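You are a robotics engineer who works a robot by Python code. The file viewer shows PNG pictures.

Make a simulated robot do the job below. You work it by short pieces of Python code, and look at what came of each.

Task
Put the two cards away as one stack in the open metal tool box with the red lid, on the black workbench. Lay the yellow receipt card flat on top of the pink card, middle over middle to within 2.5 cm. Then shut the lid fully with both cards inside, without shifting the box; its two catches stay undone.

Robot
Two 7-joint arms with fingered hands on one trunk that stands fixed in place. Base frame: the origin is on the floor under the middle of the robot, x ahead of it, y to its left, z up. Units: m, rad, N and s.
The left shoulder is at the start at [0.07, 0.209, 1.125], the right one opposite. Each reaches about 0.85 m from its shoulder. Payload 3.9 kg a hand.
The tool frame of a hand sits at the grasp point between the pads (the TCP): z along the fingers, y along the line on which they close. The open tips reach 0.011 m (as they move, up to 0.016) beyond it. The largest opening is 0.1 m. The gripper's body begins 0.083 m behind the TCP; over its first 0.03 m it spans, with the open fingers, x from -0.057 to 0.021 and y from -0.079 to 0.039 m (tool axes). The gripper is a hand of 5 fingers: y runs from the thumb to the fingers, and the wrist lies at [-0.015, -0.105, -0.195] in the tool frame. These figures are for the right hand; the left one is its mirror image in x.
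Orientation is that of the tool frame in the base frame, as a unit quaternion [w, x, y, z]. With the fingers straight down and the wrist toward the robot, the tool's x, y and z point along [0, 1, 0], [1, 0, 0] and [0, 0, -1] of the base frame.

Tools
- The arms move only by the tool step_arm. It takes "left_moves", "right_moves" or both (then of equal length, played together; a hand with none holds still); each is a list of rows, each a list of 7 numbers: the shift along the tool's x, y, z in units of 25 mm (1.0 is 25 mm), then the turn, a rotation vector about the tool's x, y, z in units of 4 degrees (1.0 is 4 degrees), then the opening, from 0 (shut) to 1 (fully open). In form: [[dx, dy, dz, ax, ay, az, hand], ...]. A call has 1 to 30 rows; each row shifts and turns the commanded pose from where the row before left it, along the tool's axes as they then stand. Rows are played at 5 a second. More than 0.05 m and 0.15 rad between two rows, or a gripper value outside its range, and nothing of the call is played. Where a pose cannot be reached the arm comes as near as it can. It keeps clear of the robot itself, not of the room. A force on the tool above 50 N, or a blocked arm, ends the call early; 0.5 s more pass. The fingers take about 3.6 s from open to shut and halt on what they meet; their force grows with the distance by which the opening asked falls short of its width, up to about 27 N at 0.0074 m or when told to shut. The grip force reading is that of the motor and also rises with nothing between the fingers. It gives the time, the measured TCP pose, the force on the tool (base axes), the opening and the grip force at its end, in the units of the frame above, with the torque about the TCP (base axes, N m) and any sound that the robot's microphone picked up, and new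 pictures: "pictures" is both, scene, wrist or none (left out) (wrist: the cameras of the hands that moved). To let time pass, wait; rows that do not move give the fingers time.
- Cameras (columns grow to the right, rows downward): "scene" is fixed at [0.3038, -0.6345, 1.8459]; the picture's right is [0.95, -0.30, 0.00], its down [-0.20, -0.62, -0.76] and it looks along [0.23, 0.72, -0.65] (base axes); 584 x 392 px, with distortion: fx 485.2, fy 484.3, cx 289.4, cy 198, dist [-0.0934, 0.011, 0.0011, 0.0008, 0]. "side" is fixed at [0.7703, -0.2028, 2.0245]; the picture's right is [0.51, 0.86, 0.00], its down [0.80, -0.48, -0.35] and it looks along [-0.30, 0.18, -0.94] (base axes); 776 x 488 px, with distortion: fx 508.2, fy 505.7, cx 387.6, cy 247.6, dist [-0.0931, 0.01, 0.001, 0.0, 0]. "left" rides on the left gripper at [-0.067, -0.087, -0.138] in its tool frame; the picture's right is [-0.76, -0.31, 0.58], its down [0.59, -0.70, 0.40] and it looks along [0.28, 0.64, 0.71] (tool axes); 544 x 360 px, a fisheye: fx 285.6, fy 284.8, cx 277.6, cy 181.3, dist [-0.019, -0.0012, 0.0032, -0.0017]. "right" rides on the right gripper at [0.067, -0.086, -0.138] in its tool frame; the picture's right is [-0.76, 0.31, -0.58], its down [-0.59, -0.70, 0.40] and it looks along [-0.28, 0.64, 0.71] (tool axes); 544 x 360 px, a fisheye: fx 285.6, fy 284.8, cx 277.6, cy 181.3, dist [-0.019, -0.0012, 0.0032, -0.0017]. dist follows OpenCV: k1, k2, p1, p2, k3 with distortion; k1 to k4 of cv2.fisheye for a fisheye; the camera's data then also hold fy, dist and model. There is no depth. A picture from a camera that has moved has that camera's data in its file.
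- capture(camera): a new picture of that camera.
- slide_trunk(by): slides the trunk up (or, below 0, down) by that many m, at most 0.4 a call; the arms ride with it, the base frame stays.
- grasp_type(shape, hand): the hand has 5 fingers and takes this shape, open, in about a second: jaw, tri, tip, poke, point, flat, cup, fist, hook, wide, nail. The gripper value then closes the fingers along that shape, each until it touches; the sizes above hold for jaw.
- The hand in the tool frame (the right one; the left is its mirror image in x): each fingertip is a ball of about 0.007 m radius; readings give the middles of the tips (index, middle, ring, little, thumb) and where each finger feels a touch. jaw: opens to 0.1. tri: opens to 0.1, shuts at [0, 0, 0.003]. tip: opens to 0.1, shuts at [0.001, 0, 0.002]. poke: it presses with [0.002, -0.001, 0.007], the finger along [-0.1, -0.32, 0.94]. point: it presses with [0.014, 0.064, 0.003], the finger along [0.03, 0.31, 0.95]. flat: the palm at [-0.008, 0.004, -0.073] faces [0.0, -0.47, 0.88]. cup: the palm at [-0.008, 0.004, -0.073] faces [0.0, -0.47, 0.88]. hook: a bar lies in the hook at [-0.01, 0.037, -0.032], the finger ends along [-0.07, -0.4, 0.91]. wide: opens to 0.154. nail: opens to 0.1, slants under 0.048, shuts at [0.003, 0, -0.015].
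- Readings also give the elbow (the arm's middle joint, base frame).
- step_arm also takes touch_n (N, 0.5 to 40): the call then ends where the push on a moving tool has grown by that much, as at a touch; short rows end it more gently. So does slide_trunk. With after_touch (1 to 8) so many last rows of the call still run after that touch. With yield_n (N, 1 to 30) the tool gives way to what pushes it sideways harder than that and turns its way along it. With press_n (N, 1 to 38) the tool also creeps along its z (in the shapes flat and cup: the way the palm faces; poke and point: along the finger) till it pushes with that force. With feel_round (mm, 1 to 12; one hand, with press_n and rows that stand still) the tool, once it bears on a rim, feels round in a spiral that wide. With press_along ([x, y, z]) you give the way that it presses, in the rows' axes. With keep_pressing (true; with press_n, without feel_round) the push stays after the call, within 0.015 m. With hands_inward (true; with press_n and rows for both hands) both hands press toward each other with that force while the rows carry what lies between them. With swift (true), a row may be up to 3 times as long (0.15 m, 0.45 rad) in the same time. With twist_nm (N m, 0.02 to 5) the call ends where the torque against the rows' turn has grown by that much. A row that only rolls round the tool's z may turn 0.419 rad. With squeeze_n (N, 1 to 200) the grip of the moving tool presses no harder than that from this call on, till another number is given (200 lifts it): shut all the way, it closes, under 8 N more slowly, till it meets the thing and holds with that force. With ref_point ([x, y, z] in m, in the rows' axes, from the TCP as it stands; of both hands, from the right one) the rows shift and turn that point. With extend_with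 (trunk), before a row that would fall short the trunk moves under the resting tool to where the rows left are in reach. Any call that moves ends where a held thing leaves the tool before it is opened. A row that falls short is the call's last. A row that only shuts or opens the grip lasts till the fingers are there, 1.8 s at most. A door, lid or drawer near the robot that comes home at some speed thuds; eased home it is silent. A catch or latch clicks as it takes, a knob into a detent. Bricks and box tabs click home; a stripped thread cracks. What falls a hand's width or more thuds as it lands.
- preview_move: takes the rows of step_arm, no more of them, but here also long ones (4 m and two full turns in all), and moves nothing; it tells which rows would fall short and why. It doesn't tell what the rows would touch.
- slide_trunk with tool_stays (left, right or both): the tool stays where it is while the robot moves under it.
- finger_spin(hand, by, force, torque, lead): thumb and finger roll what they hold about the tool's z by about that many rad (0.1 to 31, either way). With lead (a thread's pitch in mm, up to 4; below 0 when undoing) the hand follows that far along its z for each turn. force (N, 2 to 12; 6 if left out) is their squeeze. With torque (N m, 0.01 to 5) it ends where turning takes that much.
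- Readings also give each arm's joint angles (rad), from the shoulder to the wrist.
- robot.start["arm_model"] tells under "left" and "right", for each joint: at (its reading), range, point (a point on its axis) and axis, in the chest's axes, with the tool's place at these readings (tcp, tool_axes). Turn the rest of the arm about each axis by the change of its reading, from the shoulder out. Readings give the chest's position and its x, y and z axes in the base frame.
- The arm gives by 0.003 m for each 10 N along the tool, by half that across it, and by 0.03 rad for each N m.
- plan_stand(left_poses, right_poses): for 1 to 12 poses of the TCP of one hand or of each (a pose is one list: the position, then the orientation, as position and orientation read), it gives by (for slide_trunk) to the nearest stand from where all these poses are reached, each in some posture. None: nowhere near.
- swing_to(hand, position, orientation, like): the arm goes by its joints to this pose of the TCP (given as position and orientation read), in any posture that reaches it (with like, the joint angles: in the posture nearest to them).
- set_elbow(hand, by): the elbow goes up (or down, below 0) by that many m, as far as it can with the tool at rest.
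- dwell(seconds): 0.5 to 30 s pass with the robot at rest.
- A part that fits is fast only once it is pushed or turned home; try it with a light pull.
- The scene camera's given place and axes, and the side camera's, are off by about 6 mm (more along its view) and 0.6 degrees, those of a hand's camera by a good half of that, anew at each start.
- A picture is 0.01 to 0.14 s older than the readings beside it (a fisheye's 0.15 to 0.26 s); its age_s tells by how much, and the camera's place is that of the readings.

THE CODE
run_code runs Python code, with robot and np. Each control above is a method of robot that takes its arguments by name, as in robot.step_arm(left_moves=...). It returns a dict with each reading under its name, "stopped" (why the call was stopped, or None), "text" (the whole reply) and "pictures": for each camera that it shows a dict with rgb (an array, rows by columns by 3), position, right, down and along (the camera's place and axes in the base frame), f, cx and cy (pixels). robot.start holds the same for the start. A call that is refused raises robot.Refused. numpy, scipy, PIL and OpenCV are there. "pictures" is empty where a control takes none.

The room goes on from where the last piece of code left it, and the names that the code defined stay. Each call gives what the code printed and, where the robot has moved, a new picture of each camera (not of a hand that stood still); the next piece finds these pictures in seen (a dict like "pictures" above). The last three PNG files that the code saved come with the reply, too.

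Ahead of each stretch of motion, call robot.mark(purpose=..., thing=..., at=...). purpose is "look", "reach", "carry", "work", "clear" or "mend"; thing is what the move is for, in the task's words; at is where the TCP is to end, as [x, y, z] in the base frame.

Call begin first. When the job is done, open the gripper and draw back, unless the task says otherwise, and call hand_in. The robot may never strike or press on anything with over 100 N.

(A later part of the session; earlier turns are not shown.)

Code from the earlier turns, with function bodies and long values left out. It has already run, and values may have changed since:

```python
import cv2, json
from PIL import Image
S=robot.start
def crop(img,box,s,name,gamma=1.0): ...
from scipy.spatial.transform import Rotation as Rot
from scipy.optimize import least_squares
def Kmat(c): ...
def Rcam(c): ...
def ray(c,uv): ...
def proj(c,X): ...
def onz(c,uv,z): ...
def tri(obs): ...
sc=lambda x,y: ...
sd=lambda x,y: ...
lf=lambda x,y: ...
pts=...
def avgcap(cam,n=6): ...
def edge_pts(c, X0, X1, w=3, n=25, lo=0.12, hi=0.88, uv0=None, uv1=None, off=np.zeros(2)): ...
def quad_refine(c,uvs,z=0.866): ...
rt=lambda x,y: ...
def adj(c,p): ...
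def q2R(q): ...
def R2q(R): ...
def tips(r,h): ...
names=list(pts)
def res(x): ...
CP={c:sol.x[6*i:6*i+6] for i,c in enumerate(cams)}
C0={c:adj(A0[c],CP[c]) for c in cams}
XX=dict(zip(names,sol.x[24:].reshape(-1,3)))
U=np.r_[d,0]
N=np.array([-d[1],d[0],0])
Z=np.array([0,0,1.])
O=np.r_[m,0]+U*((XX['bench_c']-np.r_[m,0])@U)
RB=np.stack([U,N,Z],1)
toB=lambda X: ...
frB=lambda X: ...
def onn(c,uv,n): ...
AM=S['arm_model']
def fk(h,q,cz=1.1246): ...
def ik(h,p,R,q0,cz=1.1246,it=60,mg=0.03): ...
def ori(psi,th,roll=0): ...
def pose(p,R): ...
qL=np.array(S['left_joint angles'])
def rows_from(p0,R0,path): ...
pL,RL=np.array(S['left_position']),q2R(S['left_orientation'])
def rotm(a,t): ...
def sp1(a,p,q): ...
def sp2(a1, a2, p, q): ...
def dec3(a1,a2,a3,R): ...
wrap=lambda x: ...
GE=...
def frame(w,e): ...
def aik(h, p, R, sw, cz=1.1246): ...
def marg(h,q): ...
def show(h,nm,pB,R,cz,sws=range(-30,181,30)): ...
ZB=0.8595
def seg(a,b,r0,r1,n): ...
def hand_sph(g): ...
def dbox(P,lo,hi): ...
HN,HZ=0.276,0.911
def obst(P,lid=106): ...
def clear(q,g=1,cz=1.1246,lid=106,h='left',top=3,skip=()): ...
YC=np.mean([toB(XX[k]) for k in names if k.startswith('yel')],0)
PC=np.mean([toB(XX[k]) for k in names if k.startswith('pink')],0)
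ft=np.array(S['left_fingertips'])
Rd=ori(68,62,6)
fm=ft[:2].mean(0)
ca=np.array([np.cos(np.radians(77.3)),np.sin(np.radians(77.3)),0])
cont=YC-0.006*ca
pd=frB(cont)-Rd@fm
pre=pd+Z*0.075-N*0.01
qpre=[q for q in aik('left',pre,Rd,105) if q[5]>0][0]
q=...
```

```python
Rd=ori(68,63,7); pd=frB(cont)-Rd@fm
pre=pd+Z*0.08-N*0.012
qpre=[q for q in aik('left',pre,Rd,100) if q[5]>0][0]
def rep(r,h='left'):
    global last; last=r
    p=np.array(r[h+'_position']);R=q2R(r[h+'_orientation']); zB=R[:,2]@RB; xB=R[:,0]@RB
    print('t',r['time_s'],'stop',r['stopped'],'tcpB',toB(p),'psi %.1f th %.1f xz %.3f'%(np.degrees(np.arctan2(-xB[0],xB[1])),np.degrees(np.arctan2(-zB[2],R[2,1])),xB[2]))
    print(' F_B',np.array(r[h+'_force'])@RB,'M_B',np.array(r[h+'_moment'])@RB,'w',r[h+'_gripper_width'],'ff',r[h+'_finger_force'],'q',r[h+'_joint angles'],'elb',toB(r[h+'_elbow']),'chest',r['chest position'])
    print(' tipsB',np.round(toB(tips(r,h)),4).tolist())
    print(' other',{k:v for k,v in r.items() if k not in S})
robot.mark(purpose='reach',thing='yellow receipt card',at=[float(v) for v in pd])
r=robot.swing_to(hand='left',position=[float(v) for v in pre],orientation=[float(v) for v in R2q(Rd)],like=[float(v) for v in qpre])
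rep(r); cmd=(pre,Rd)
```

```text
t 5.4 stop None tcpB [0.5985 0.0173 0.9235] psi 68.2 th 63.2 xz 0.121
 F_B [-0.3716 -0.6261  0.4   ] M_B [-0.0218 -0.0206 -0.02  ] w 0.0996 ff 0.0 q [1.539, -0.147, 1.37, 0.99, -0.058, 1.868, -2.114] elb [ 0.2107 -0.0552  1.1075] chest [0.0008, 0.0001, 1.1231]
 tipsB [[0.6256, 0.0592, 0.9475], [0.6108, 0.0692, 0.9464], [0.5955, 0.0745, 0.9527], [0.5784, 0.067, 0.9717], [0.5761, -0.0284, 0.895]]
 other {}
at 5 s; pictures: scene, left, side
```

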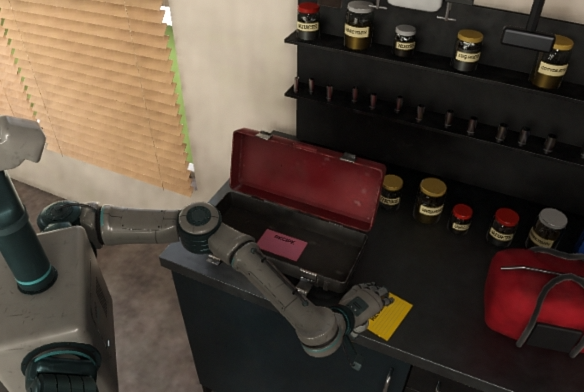

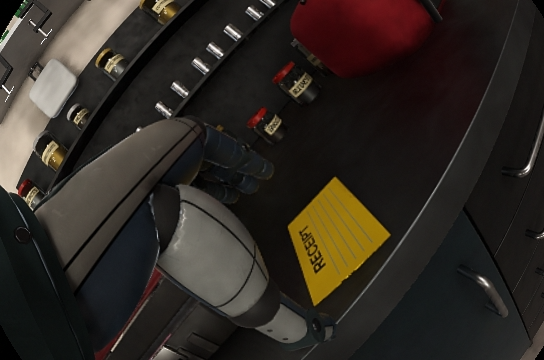

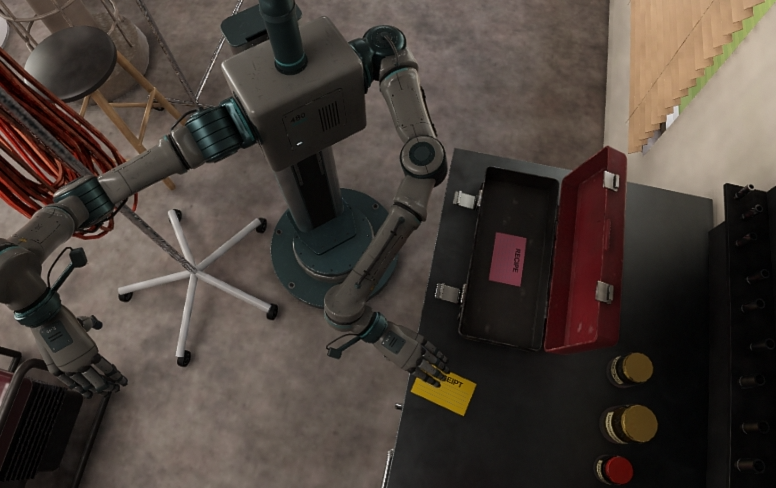

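```python
LT=np.r_[RL.T@CP['left'][:3],RL.T@CP['left'][3:]]
def getcams(n=3):
    R=q2R(last['left_orientation']); C={}; raw={}
    for k in['scene','side','left']:
        c=avgcap(k,n if k=='left' else 1)[0]; raw[k]=c
        C[k]=adj(c,CP[k] if k!='left' else np.r_[R@LT[:3],R@LT[3:]])
    return C,raw
C1,raw1=getcams(); R1=q2R(last['left_orientation'])
u1=quad_refine(C1['left'],[(287,226),(335,177),(391,234),(314,305)],0.86); print(u1)
print(toB(onz(C1['left'],u1,0.8601)))
for k,uv in zip(['yel_BL','yel_BR','yel_FR','yel_FL'],u1):
    X,e=tri([(C1['left'],uv)]+[(C0[c],v) for c,v in pts[k].items()]); print(k,toB(X),toB(XX[k]),e)
def overlay(c,polys,name,box=None,s=2,gamma=.6,ptsB=()):
    h,w=c['rgb'].shape[:2]; x0,y0,x1,y1=box or (0,0,w,h)
    im=((c['rgb'][y0:y1,x0:x1]/255.)**gamma*255).astype(np.uint8); im=cv2.resize(im,None,fx=s,fy=s,interpolation=cv2.INTER_CUBIC)
    f=lambda X:(proj(c,frB(X))-[x0,y0]+.5)*s-.5
    for P in polys:
        P=np.array(P)
        for a,b in zip(P[:-1],P[1:]):
            for uv in f(a+(b-a)*np.linspace(0,1,25)[:,None]): cv2.circle(im,tuple(int(round(v)) for v in uv),1,(0,255,0),-1)
    for X in ptsB: cv2.circle(im,tuple(int(round(v)) for v in f(X)),3,(0,255,255),1)
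    Image.fromarray(im).save(name)
overlay(C1['left'],[[(0.5,0,ZB),(0.75,0,ZB),(1.1,0,ZB)],[(0.5,0,ZB-.04),(0.75,0,ZB-.04)]],'a.png',ptsB=toB(tips(last,'left')))
pe=pd+frB((-.066,-.060,0))-O
path=[(pd,Rd,1),(pe,Rd,1),(frB((0.54,-0.035,0.848)),ori(72,38),.6),(frB((0.543,-0.02,0.861)),ori(75,12),.2),(frB((0.535,-0.02,0.92)),ori(70,15),0),(frB((0.42,0.06,1.02)),ori(45,30),0),(frB((0.29,0.16,1.02)),ori(8,52),0),(frB((0.27,0.18,0.945)),ori(0,58),0),(frB((0.23,0.18,0.94)),ori(0,58),0.3)]
print(robot.preview_move(left_moves=rows_from(*cmd,path))['text'])
```

```text
[[286.9365 225.9727]
 [334.441  175.711 ]
 [390.5662 234.4323]
 [313.8484 306.145 ]]
[[0.5928 0.1585 0.8601]
 [0.6696 0.1417 0.8601]
 [0.6417 0.0122 0.8601]
 [0.5651 0.0288 0.8601]]
yel_BL [0.5948 0.1528 0.8617] [0.5953 0.1533 0.8601] [array([ 1.6, -0.6]), array([-0. , -0.2]), array([-0.1, -0.3]), array([0.1, 0.1]), array([-0.2, -0.3])]
yel_BR [0.6698 0.136  0.8611] [0.6703 0.1362 0.8601] [array([1.8, 0.1]), array([-0.1, -0.2]), array([-0. , -0.3]), array([-0.2, -0.5]), array([-0.3, -0.2])]
yel_FR [0.642  0.0114 0.8599] [0.6422 0.0111 0.8601] [array([1.1, 0.1]), array([-0.1, -0.1]), array([ 0. , -0.1]), array([ 0.1, -0.2])]
yel_FL [0.5667 0.0278 0.8605] [0.5671 0.028  0.8601] [array([ 1.5, -1. ]), array([-0.1, -0.2]), array([-0.1, -0.4]), array([-0. , -0.1])]
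left hand would fall short: row 7, 8, 9 (row 7: the arm can't take that pose from this posture; short by 0.028 m and 0.122 rad; another posture of the arm reaches the last pose; with extend_with the robot looks for a place from which the rows are in reach)
left fingertips at the last pose, as now bent (base frame): [[0.557, 0.261, 0.969], [0.572, 0.27, 0.967], [0.582, 0.284, 0.971], [0.582, 0.305, 0.987], [0.493, 0.33, 0.907]]
at 5 s; pictures: scene, side, a.png
```

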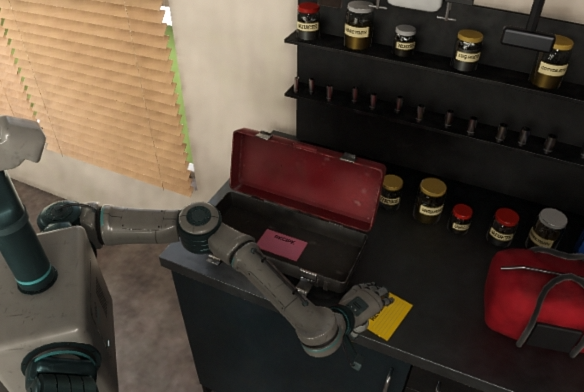

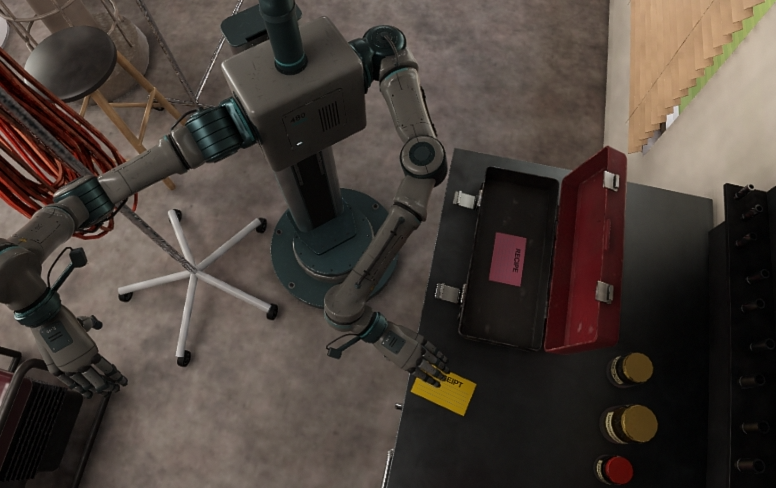

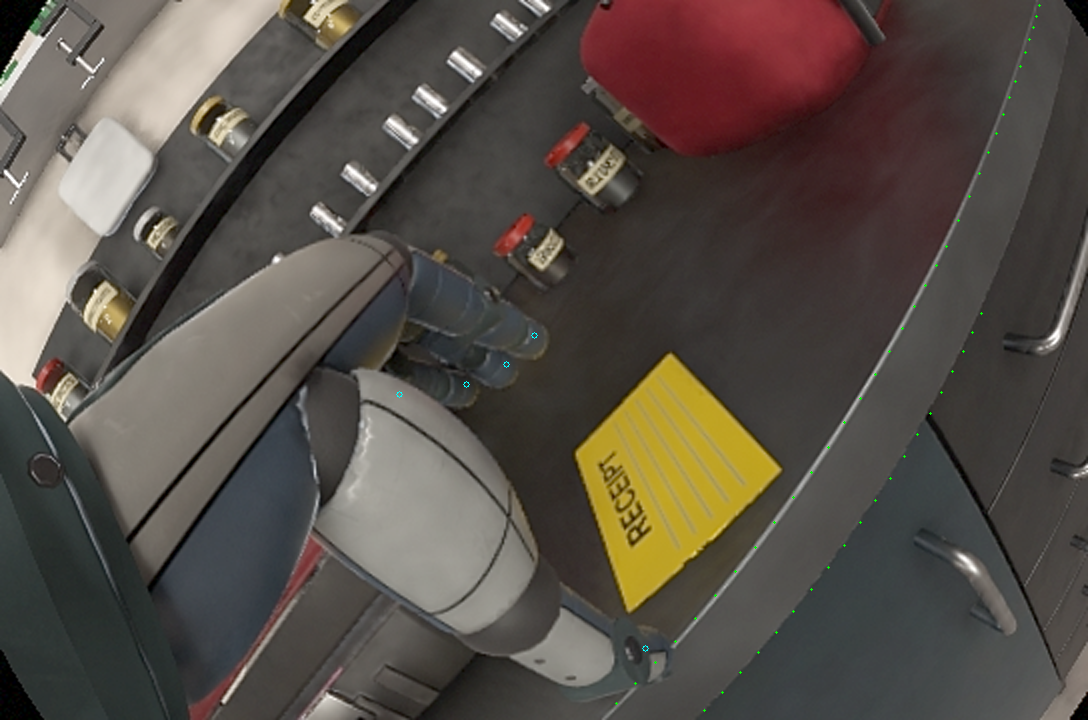

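```python
from scipy.interpolate import PchipInterpolator
def spline(keys,n,ts=None,ease=False):
    K=np.array(keys,float); ts=np.linspace(0,1,len(K)) if ts is None else np.array(ts,float)/ts[-1]
    s=np.arange(1,n+1)/n
    if ease: s=s-0.6*np.sin(2*np.pi*s)/(2*np.pi)
    V=PchipInterpolator(ts,K)(s)
    return [(frB(v[:3]),ori(v[3],v[4],v[5]),float(np.clip(v[6],0,1))) for v in V]
base=path[:4]
k0=(0.543,-0.02,0.861,75,12,0,0); k1=(0.535,-0.022,0.92,70,15,0,0); ke=(0.27,0.18,0.945,0,58,0,0)
for nm,mid in dict(a=[(0.42,0.06,1.02,45,30,0,0),(0.29,0.16,1.02,8,52,0,0)],
                   b=[(0.47,0.06,1.0,35,35,0,0),(0.36,0.17,1.0,3,55,0,0)],
                   c=[(0.50,0.05,1.01,40,50,0,0),(0.40,0.18,1.0,3,58,0,0)],
                   d=[(0.50,0.05,1.02,20,58,0,0),(0.40,0.18,1.0,0,62,0,0)]).items():
    pth=base+spline([k0,k1]+mid+[ke],22)+[(frB((0.23,0.18,0.94)),ori(0,58),0.3)]
    print(nm,robot.preview_move(left_moves=rows_from(*cmd,pth))['text'].split('\n')[0])
```

```text
a left hand would fall short: row 20, 21, 22, 23, 24, 25, 26, 27 (row 20: the arm can't take that pose from this posture; short by 0.018 m and 0.087 rad; another posture of the arm reaches the last pose; with extend_with the robot looks for a place from which the rows are in reach)
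b every row is in reach
c left hand would fall short: row 20 (row 20: joint 7 at its end (1 is at the shoulder); short by 0.024 m and 0.07 rad; another posture of the arm reaches the last pose; with extend_with the robot looks for a place from which the rows are in reach)
d left hand would fall short: row 18, 19, 20, 21, 22, 23, 24, 25, 26, 27 (row 18: joint 7 at its end (1 is at the shoulder); short by 0.006 m and 0.017 rad; another posture of the arm reaches the last pose; with extend_with the robot looks for a place from which the rows are in reach)
at 5 s; pictures: scene, side
```

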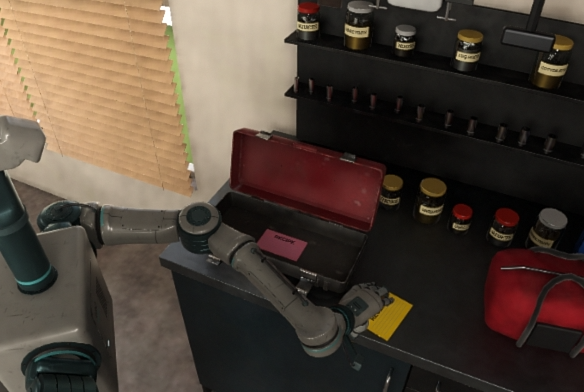

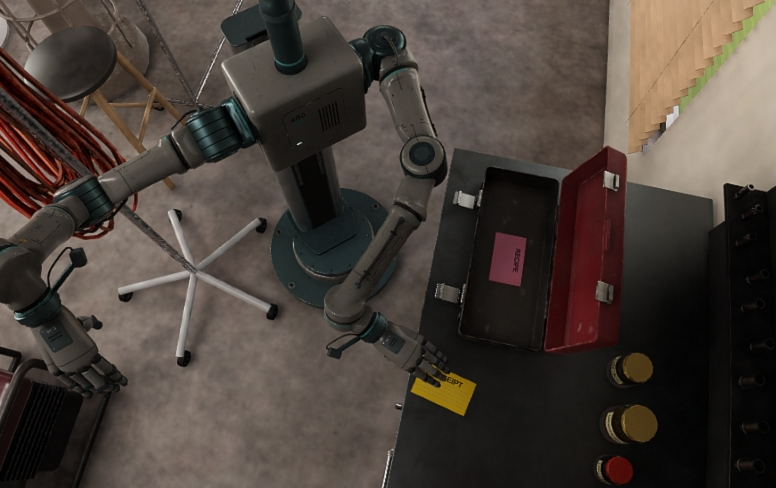

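```python
def go(path,**kw):
    global cmd
    r=robot.step_arm(left_moves=rows_from(*cmd,path),**kw); rep(r)
    cmd=(path[-1][0],path[-1][1]); return r
p1=pd+Z*0.009
r=go([(pre+(p1-pre)*t,Rd,1) for t in(.15,.4,.65,.87,1)])
if r['stopped'] is None and np.linalg.norm(r['left_force'])<2.5:
    r=go([(p1-Z*0.0015*i,Rd,1) for i in range(1,11)],touch_n=2.0)
    print(r['text'])
```

```text
t 6.8 stop None tcpB [0.597  0.0292 0.851 ] psi 68.3 th 63.2 xz 0.120
 F_B [ 0.1979 -0.5008 -0.2   ] M_B [ 0.0141 -0.0004  0.02  ] w 0.0996 ff 0.2 q [1.403, -0.182, 1.319, 0.864, -0.08, 1.73, -1.991] elb [ 0.2097 -0.0685  1.0695] chest [0.0009, -0.0, 1.1231]
 tipsB [[0.624, 0.0712, 0.875], [0.6092, 0.0812, 0.8738], [0.5939, 0.0864, 0.8801], [0.5768, 0.079, 0.8991], [0.5747, -0.0165, 0.8225]]
 other {"left joints allow a turn about the tool's z of": [1.222, -0.175]}
t 8.9 stop stopped in row 8 (left hand): the force on the tool changed by as much as was asked; the commanded pose now lies on the row's line, as far along as the tool got tcpB [0.5972 0.0295 0.8444] psi 68.3 th 63.0 xz 0.120
 F_B [0.7109 0.1212 1.3   ] M_B [ 0.0493 -0.0085  0.03  ] w 0.0996 ff 0.2 q [1.388, -0.194, 1.311, 0.841, -0.082, 1.714, -1.977] elb [ 0.2134 -0.0747  1.0669] chest [0.0004, -0.0, 1.1231]
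 tipsB [[0.6235, 0.0726, 0.8689], [0.609, 0.0819, 0.8673], [0.594, 0.0866, 0.8737], [0.5769, 0.0791, 0.8927], [0.5748, -0.0161, 0.8157]]
 other {'left_touch': [None, [0.011, 0.0549, 0.0084], None, None, None], "left joints allow a turn about the tool's z of": [1.222, -0.175], 'stopped in row 8 (left hand)': "the force on the tool changed by as much as was asked; the commanded pose now lies on the row's line, as far along as the tool got"}
time_s: 8.9
left_position: [0.6911, -0.0644, 0.8444]
left_orientation: [0.076, 0.534, 0.811, 0.228]
left_force: [0.6, -0.4, 1.3]
left_moment: [0.03, -0.04, 0.03]
left_gripper_width: 0.0996
left_finger_force: 0.2
left_shape: jaw
left_fingertips: [[-0.0055, 0.0559, 0.0], [0.0111, 0.0571, 0.0047], [0.0274, 0.0581, 0.0002], [0.0427, 0.0541, -0.0212], [0.0004, -0.0583, 0.0028]]
left_touch: [-, [0.011, 0.0549, 0.0084], -, -, -]
left_joint angles: [1.388, -0.194, 1.311, 0.841, -0.082, 1.714, -1.977]
left_elbow: [0.3405, 0.1234, 1.0669]
right_position: [0.4231, -0.5391, 1.1912]
right_orientation: [0.0, 0.707, 0.707, 0.0]
right_force: [-0.2, 0.0, 0.4]
right_moment: [0.0, -0.02, -0.02]
right_gripper_width: 0.0998
right_finger_force: 0.1
right_shape: jaw
right_fingertips: [[0.0068, 0.0552, 0.0007], [-0.0108, 0.0569, 0.0041], [-0.029, 0.0572, -0.0003], [-0.0428, 0.0529, -0.0203], [0.0, -0.0589, 0.0029]]
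right_joint angles: [2.566, 1.576, 1.393, 1.499, 0.801, 2.164, 2.307]
right_elbow: [0.0883, -0.4963, 1.1434]
left joints allow a turn about the tool's z of: [1.222, -0.175]
trunk travel left (down, up): [-0.765, 0.075]
chest position: [0.0004, -0.0, 1.1231]
chest axes: [[1.0, 0.0, 0.0004], [0.0, 1.0, 0.0], [-0.0004, 0.0, 1.0]]
stopped in row 8 (left hand): the force on the tool changed by as much as was asked; the commanded pose now lies on the row's line, as far along as the tool got
at 9 s; pictures: scene, left, side
```

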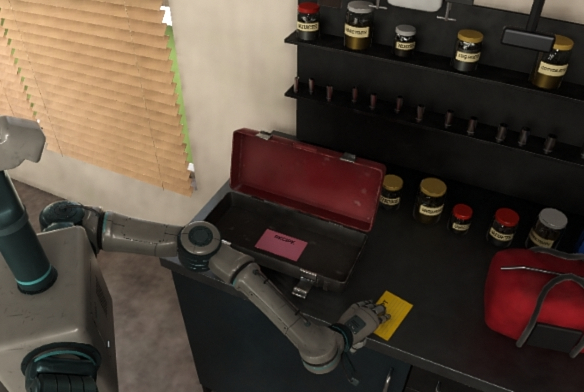

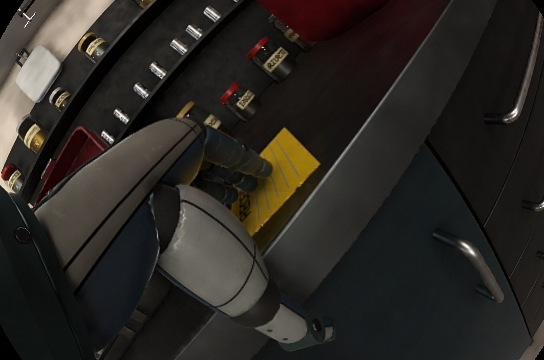

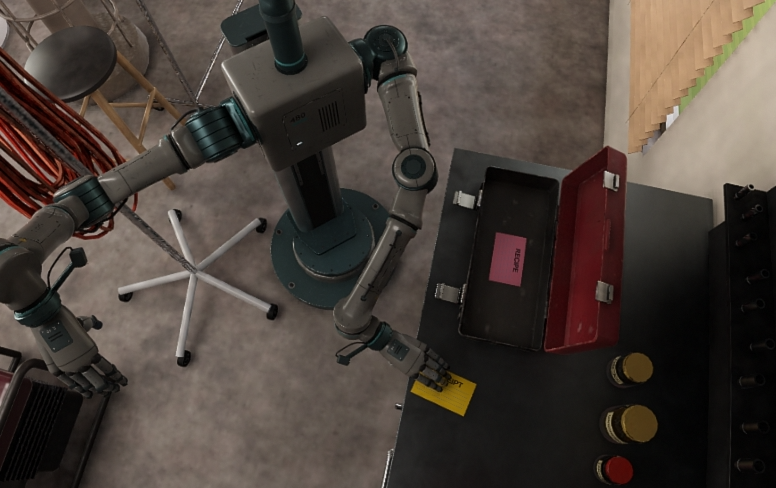

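```python
def online(p0,p1,r):
    d=(p1-p0)/np.linalg.norm(p1-p0); return p0+d*((np.array(r['left_position'])-p0)@d)
pt=online(p1,p1-Z,r); cmd=(pt,Rd)
dv=frB((-.066,-.060,0))-O
robot.mark(purpose='work',thing='yellow receipt card',at=[float(v) for v in pt+dv])
s=np.arange(1,14)/13; s=s-0.8*np.sin(2*np.pi*s)/(2*np.pi)
r=go([(pt,Rd,1)]*2+[(pt+dv*t,Rd,1) for t in s],press_n=3.5,press_along=[float(v) for v in Rd.T@(-Z)])
print(r['text'].split('\n')[-2:])
```

```text
t 12.3 stop None tcpB [ 0.5319 -0.0314  0.8436] psi 68.0 th 62.7 xz 0.125
 F_B [0.3635 0.3433 3.1   ] M_B [ 0.1402 -0.0464  0.    ] w 0.0995 ff 0.1 q [1.524, -0.068, 1.169, 1.332, -0.105, 2.049, -1.901] elb [ 0.1982 -0.0384  1.1002] chest [0.0004, -0.0, 1.1231]
 tipsB [[0.5584, 0.0107, 0.8681], [0.5442, 0.0195, 0.8675], [0.5292, 0.0255, 0.8733], [0.5121, 0.0179, 0.8922], [0.5092, -0.0768, 0.8146]]
 other {'left_touch': [[-0.0073, 0.0528, 0.0045], [0.0101, 0.0543, 0.0089], None, None, None], "left joints allow a turn about the tool's z of": [1.396, -0.698]}
['chest position: [0.0004, -0.0, 1.1231]', 'chest axes: [[1.0, 0.0, 0.0004], [0.0, 1.0, 0.0], [-0.0004, 0.0, 1.0]]']
at 12 s; pictures: scene, left, side
```

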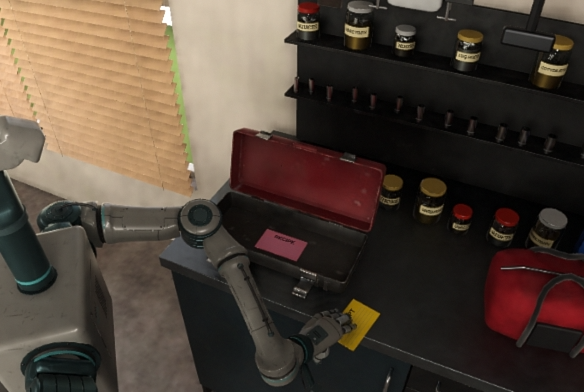

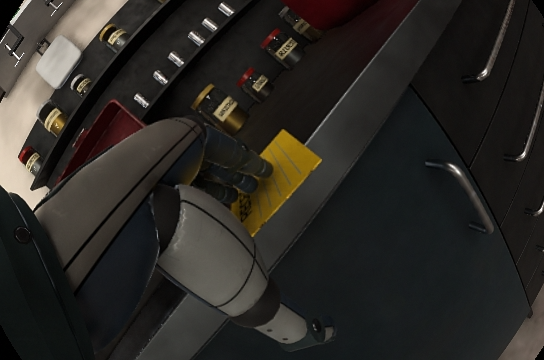

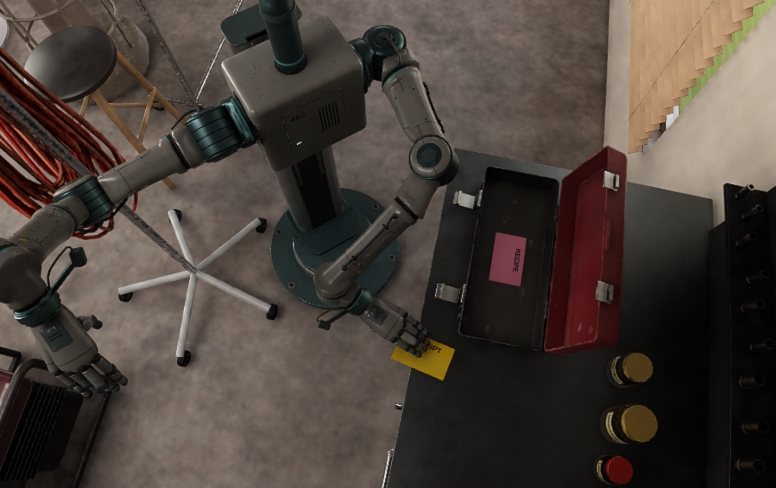

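```python
C2,raw2=getcams(); R2=q2R(last['left_orientation']); r2=last
YQ=np.array([toB(XX['yel_'+s]) for s in['BL','BR','FR','FL','BL']])
YQ2=YQ+[-.0653,-.061,0]
overlay(C2['left'],[YQ2,[(0.45,0,ZB),(0.75,0,ZB)]],'a.png',box=(170,90,370,360),s=4,ptsB=toB(tips(last,'left')))
overlay(C2['scene'],[YQ2],'b.png',box=(280,270,410,380),s=8)
overlay(C2['side'],[YQ2],'c.png',box=(350,290,480,400),s=8)
```

```text
at 12 s; pictures: a.png, b.png, c.png
```

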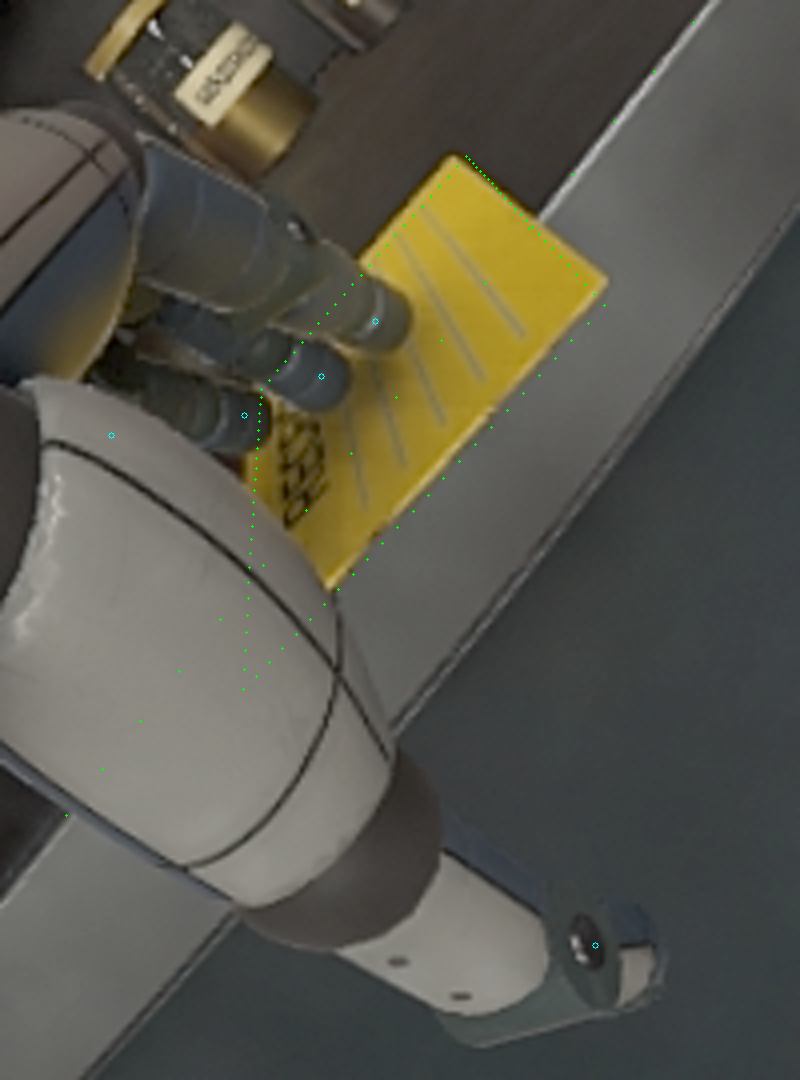

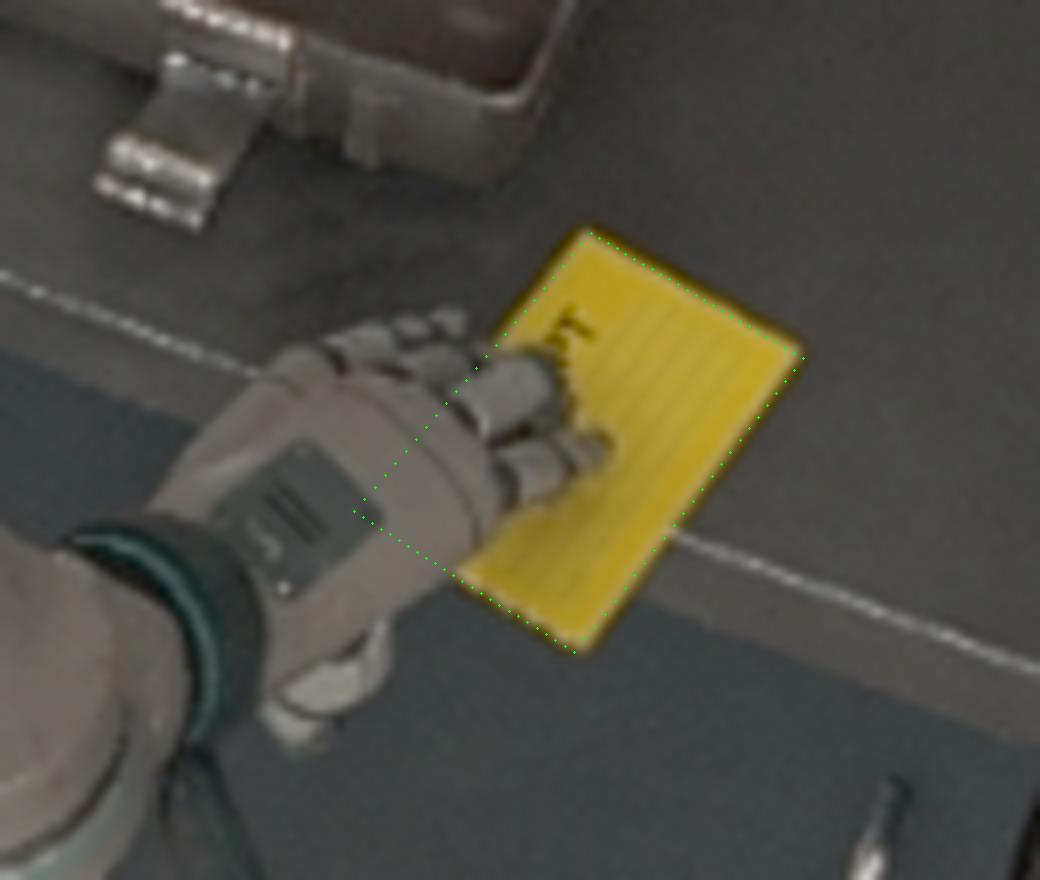

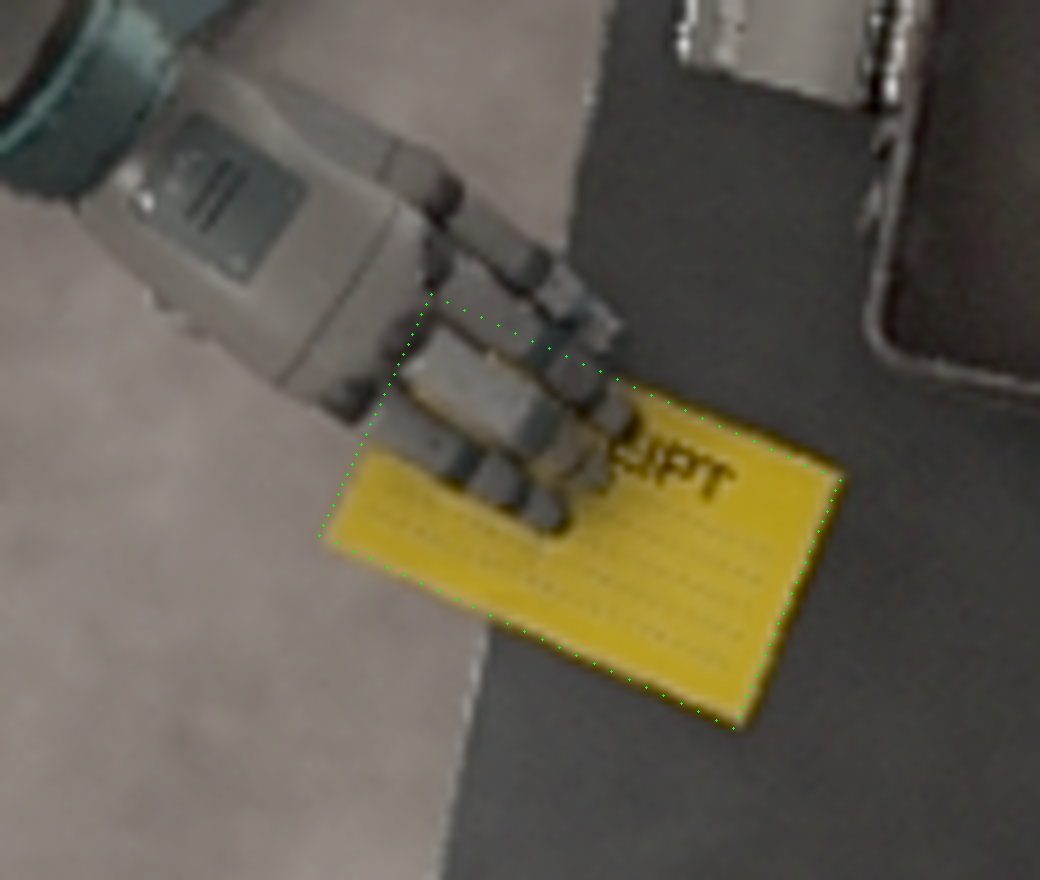

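```python
pc=pt+dv; pc[2]=0.8430; cmd=(pc,Rd); b=toB(pc)
kp=(0.542,-0.028,0.862,75,10,0,0.22)
pth=[(pc+Z*0.004,Rd,1.0)]+spline([(b[0],b[1],b[2]+.004,68,63,7,1),(b[0]+.001,b[1],b[2]+.012,68.5,58,6,.86),(0.538,-0.030,0.861,72,32,3,.53),kp],14,ts=[0,2,8,14])
print(robot.preview_move(left_moves=rows_from(*cmd,pth))['text'].split('\n')[0])
for p,R,g in pth[::2]: print(toB(p+R@[0.003,.007+.05*g,.004]),toB(p+R@[0,-.008-.05*g,.003]))
robot.mark(purpose='reach',thing='yellow receipt card',at=[float(v) for v in pth[-1][0]])
r=go(pth)
```

```text
every row is in reach
[0.551  0.0184 0.8695] [ 0.5094 -0.0758  0.8182]
[0.5483 0.0112 0.8783] [ 0.5144 -0.0681  0.8256]
[0.5462 0.0041 0.8833] [ 0.5201 -0.0602  0.827 ]
[ 0.5445 -0.003   0.8868] [ 0.5262 -0.0519  0.8281]
[ 0.543  -0.0094  0.8874] [ 0.5316 -0.0445  0.8302]
[ 0.5419 -0.0144  0.8857] [ 0.5358 -0.0382  0.8337]
[ 0.5412 -0.018   0.8828] [ 0.5393 -0.0327  0.838 ]
[ 0.5409 -0.0204  0.879 ] [ 0.5419 -0.0283  0.8428]
t 17.0 stop None tcpB [ 0.5435 -0.0282  0.8619] psi 74.7 th 11.4 xz 0.007
 F_B [-0.4887  0.2262 -0.6   ] M_B [-0.0355 -0.0061 -0.02  ] w 0.0236 ff 6.4 q [0.915, -0.297, 1.377, 0.695, -1.705, 2.381, -2.11] elb [ 0.1875 -0.1371  0.9556] chest [-0.0005, 0.0003, 1.1222]
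 tipsB [[0.5513, -0.0238, 0.877], [0.5348, -0.0198, 0.8791], [0.5187, -0.0167, 0.8803], [0.5021, -0.0241, 0.8834], [0.5433, -0.0294, 0.8479]]
 other {"left joints allow a turn about the tool's z of": [2.094, 0.0]}
at 17 s; pictures: scene, left, side
```

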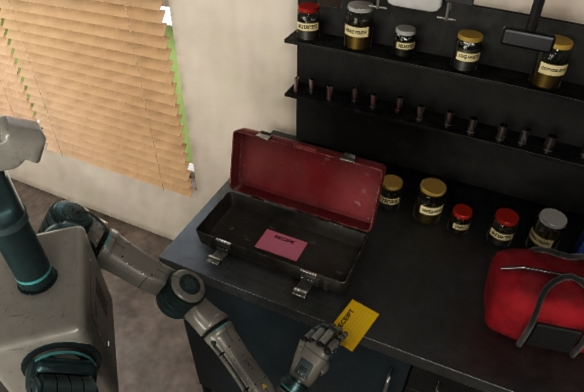

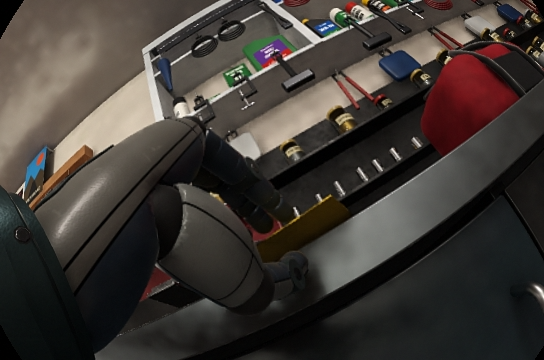

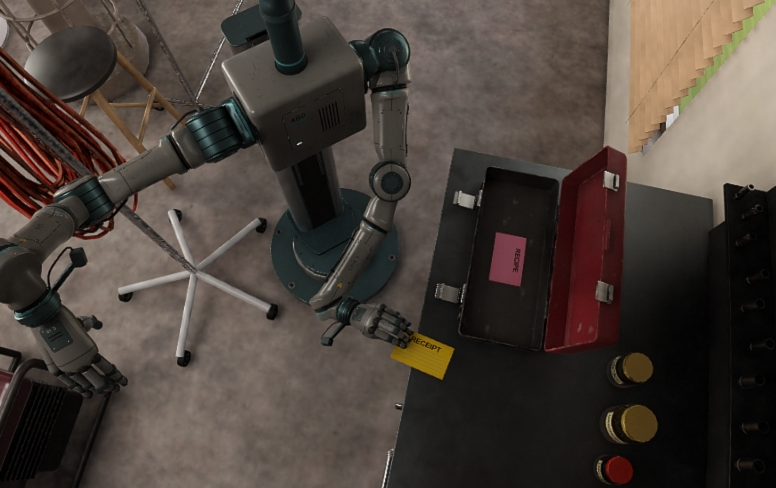

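```python
p,R=cmd
r=go([(p-Z*.001,R,.12),(p-Z*.001,R,0),(p-Z*.001,R,0),(p-Z*.001,R,0)],squeeze_n=10)
print(r['left_fingertips'])
C3,raw3=getcams()
overlay(C3['left'],[YQ2,[(0.45,0,ZB),(0.75,0,ZB)]],'a.png',box=(190,130,390,330),s=5,ptsB=toB(tips(last,'left')))
overlay(C3['scene'],[YQ2],'b.png',box=(280,270,410,380),s=8)
```

```text
t 19.4 stop None tcpB [ 0.5423 -0.0271  0.8609] psi 74.8 th 11.4 xz 0.009
 F_B [0.7836 0.1899 1.2   ] M_B [ 0.0792  0.0473 -0.02  ] w 0.006 ff 10.0 q [0.913, -0.297, 1.375, 0.691, -1.703, 2.379, -2.108] elb [ 0.1882 -0.1352  0.9539] chest [-0.0007, 0.0003, 1.1222]
 tipsB [[0.5492, -0.025, 0.8675], [0.5335, -0.0201, 0.8664], [0.5155, -0.0189, 0.8646], [0.4996, -0.024, 0.8775], [0.5416, -0.0274, 0.8537]]
 other {'left_mean force': [-0.1, 0.13, 1.19], 'left_touch': [[-0.0059, 0.0022, 0.0036], [0.0113, 0.0009, 0.0044], [0.0281, -0.0019, 0.0024], None, [-0.0002, -0.0019, 0.0005]], 'right_mean force': [0.08, 0.33, -0.1], "left joints allow a turn about the tool's z of": [2.094, 0.0]}
[[-0.006, 0.0073, 0.0025], [0.0104, 0.0062, 0.0033], [0.0281, 0.0036, 0.0002], [0.0422, 0.0143, -0.0112], [0.0005, -0.0071, 0.001]]
at 19 s; pictures: scene, left, side, a.png, b.png
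```

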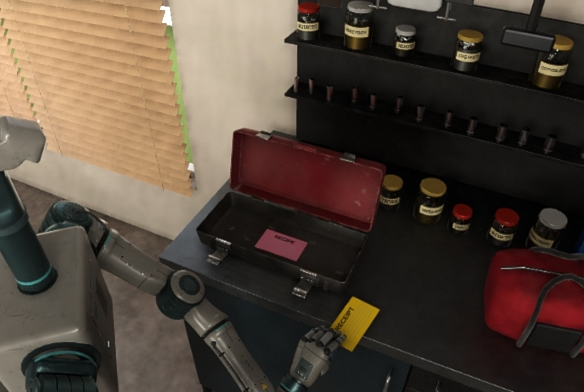

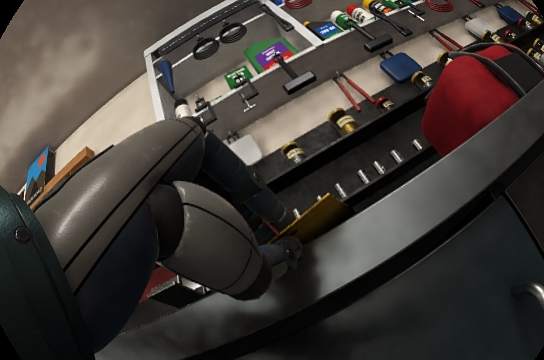

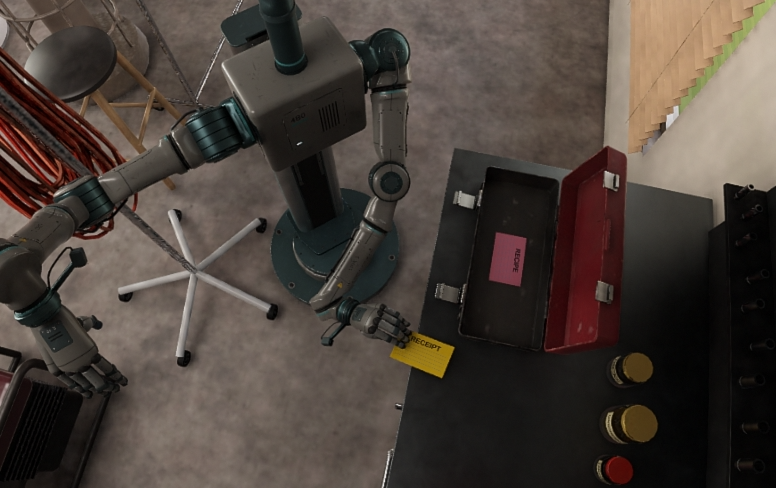

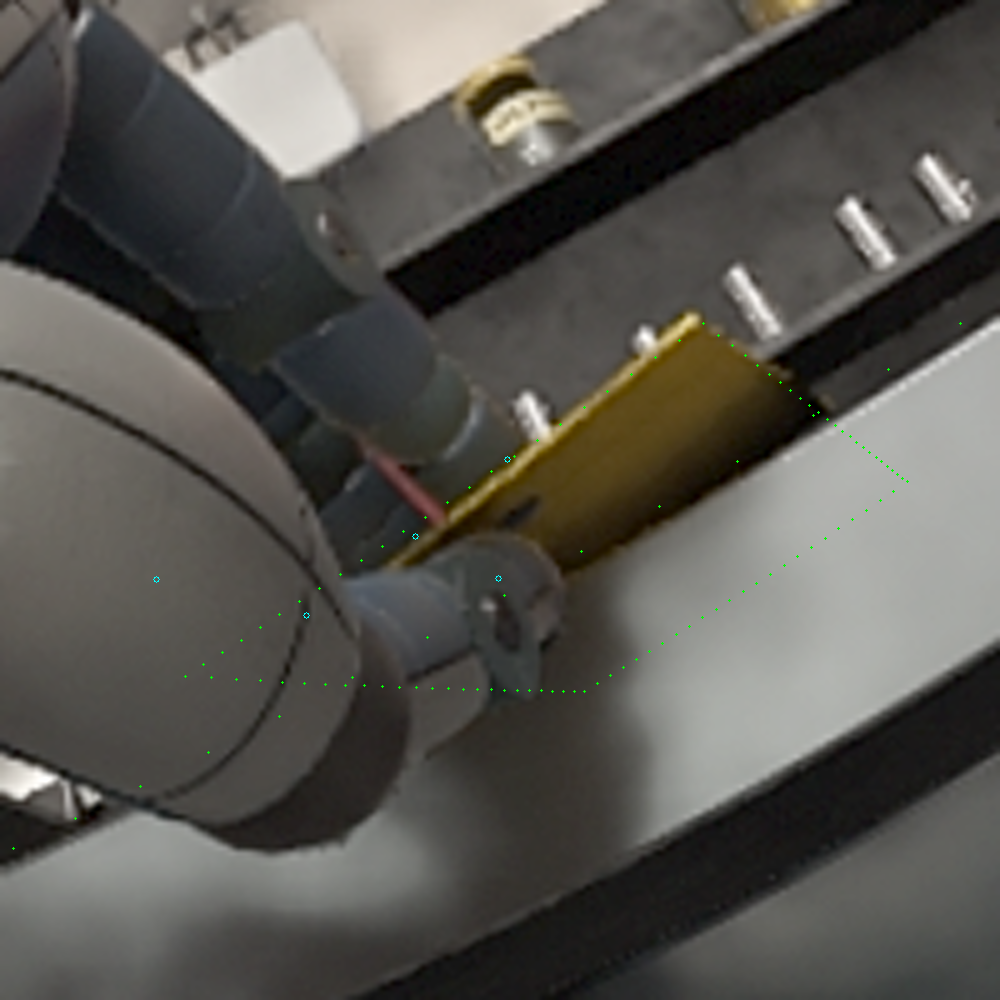

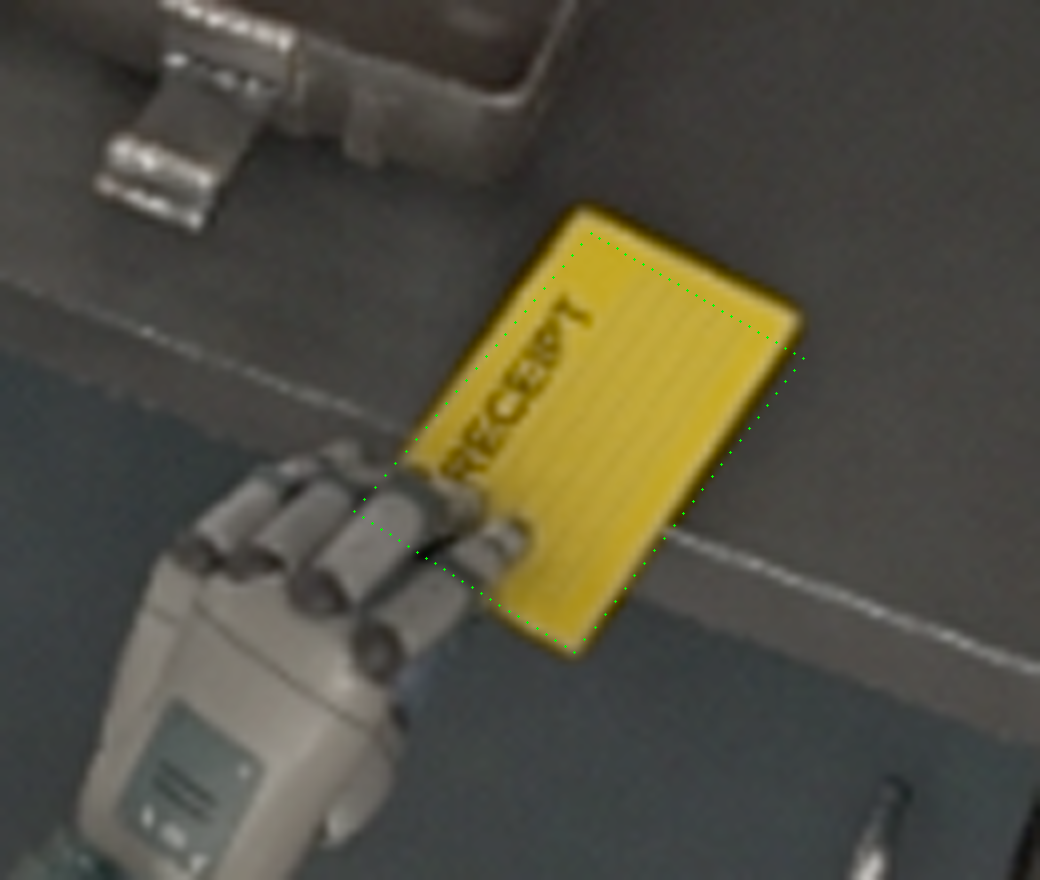

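```python
CL,CW=0.127,0.0765
CQ=np.array([[CW/2,0,CL/2],[-CW/2,0,CL/2],[-CW/2,0,-CL/2],[CW/2,0,-CL/2]]) # far-left, far-right, near-right, near-left (x left, y up, z forward)
def cardW(x,p,R): return (CQ@Rot.from_rotvec(x[3:]).as_matrix().T+x[:3])@R.T+p
def fitcard(obs,p,R,x0):
    f=lambda x:np.concatenate([proj(c,cardW(x,p,R)[i])-uv for c,i,uv in obs]+[[((np.array([0,0,.002])-x[:3])@Rot.from_rotvec(x[3:]).as_matrix()[:,1])/.001]])
    s=least_squares(f,x0); return s.x,s.fun
cr=lambda box,s,x,y:np.array([box[0]+(x+.5)/s-.5,box[1]+(y+.5)/s-.5])
p3,R3=np.array(last['left_position']),q2R(last['left_orientation'])
obs=[(C3['scene'],0,cr((280,270),8,581,200)),(C3['scene'],1,cr((280,270),8,808,316)),(C3['scene'],2,cr((280,270),8,578,662)),(C3['left'],2,cr((190,130),5,695,315)),
     (C3['side'],0,np.array([454.8,347])),(C3['side'],1,np.array([442,377.3])),(C3['side'],2,np.array([389.8,357.5]))]
xc,e=fitcard(obs,p3,R3,np.array([0,.014,.048,-.3,0,0])); print(xc[:3],np.degrees(xc[3:]),np.round(e,1)); print(toB(cardW(xc,p3,R3)))
def ang(R):
    # psi, th, roll of ori()
    s=least_squares(lambda a:Rot.from_matrix(ori(*a).T@R).as_rotvec(),[20,45,0]); return s.x
def place_pose(xc,phi,far):
    R=ori(0,phi)@Rot.from_rotvec(xc[3:]).as_matrix().T
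    return frB(far)-cardW(xc,np.zeros(3),R)[:2].mean(0),R
pp,Rp=place_pose(xc,42,(PC[0]+CL/2-.003,PC[1],PC[2]+.002)); print(toB(pp),ang(Rp))
b0=toB(cmd[0]); ap=ang(Rp); bp=toB(pp)
k0=(*b0,75,10,0,0); k1=(0.538,-0.022,0.915,70,14,0,0); ke=(bp[0]+.015,bp[1],bp[2]+.03,*ap,0)
cands=dict(b=[(0.47,0.06,0.99,35,35,0,0),(0.36,0.165,0.995,3,55,2,0)],
  e=[(0.48,0.05,0.98,38,30,0,0),(0.38,0.15,0.99,8,50,2,0)],
  f=[(0.50,0.07,0.98,35,32,0,0),(0.40,0.165,0.99,3,52,2,0)])
for nm,mid in cands.items():
    pth=spline([k0,k1]+mid+[ke],24,ts=[0,.7,1.8,2.9,3.8])
    print(nm,robot.preview_move(left_moves=rows_from(*cmd,pth+[(pp,Rp,0),(pp-.03*U,Rp,.3)]))['text'].split('\n')[0])
pth=spline([k0,k1]+cands['f']+[ke],24,ts=[0,.7,1.8,2.9,3.8])
for p,R,g in pth[2::3]+[(pp,Rp,0)]:
    s=''
    for sw in range(30,181,15):
        for q in aik('left',p,R,sw):
            if q[5]>0: c_=clear(q,0,top=1)[0]; s+=' %d:m%.2f/%.3f%s'%(sw,marg('left',q),c_[0],c_[1][:2])
    print(np.round(toB(p),3),s)
```

```text
[0.0029 0.0177 0.0454] [-22.0087   2.685   -5.9839] [ 0.4  0.4 -0.9 -0.5 -0.4 -1.6  0.5  0.  -0.4 -0.  -0.5  0.4 -0.3 -1.1 -0.2]
[[ 0.5275  0.0894  0.8773]
 [ 0.6018  0.0728  0.8845]
 [ 0.5769 -0.0495  0.8613]
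 [ 0.5026 -0.033   0.8541]]
[0.2615 0.1812 0.9414] [-6.3573 64.1127  1.4431]
b every row is in reach
e every row is in reach
f every row is in reach
[ 0.54  -0.025  0.899]  30:m0.19/0.033th 45:m0.24/0.033th 60:m0.25/0.033th 75:m0.24/0.033th 90:m0.21/0.033th 105:m0.15/0.033th 120:m0.07/0.033th
[ 0.534 -0.011  0.933]  30:m0.36/0.054th 45:m0.43/0.040fo 60:m0.46/0.031fo 75:m0.46/0.041fo 90:m0.40/0.054th 105:m0.27/0.054th 120:m0.22/0.054th 135:m0.13/0.054th
[0.518 0.033 0.966]  30:m0.30/0.018fo 45:m0.50/-0.001fo 60:m0.73/0.011fo 75:m0.74/0.034fo 90:m0.74/0.060th 105:m0.74/0.060th 120:m0.64/0.060th 135:m0.49/0.060th 150:m0.32/0.060th 165:m0.13/0.060th
[0.494 0.079 0.982]  45:m0.18/0.005fo 60:m0.44/0.024fo 75:m0.56/0.052fo 90:m0.56/0.053th 105:m0.56/0.053th 120:m0.56/0.053th 135:m0.56/0.053th 150:m0.56/0.053th 165:m0.42/0.053th 180:m0.20/0.053th
[0.456 0.128 0.987]  60:m0.11/0.044fo 75:m0.48/0.063th 90:m0.60/0.063th 105:m0.60/0.063th 120:m0.60/0.063th 120:m0.11/0.063th 135:m0.60/0.063th 150:m0.60/0.063th 165:m0.55/0.063th 180:m0.41/0.063th
[0.406 0.163 0.99 ]  75:m0.31/0.088fi 90:m0.43/0.088fi 120:m0.70/0.088fi 135:m0.56/0.088fi 150:m0.50/0.088fi 165:m0.49/0.088fi 180:m0.51/0.088fi
[0.347 0.176 0.985]  75:m0.13/0.065wr 90:m0.70/0.065wr 105:m0.12/0.065wr 105:m0.12/0.065wr 135:m0.41/0.065wr 150:m0.39/0.065wr 165:m0.41/0.065wr 180:m0.46/0.065wr
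[0.277 0.181 0.971]  90:m0.71/0.051wr 105:m0.28/0.051wr 135:m0.11/0.051wr 150:m0.26/0.051wr 165:m0.32/0.051wr 180:m0.40/0.051wr
[0.262 0.181 0.941]  90:m0.22/0.043wr 105:m0.26/0.043wr 135:m0.14/0.043wr 150:m0.31/0.043wr 165:m0.37/0.043wr 180:m0.46/0.043wr
at 19 s; pictures: scene, side
```

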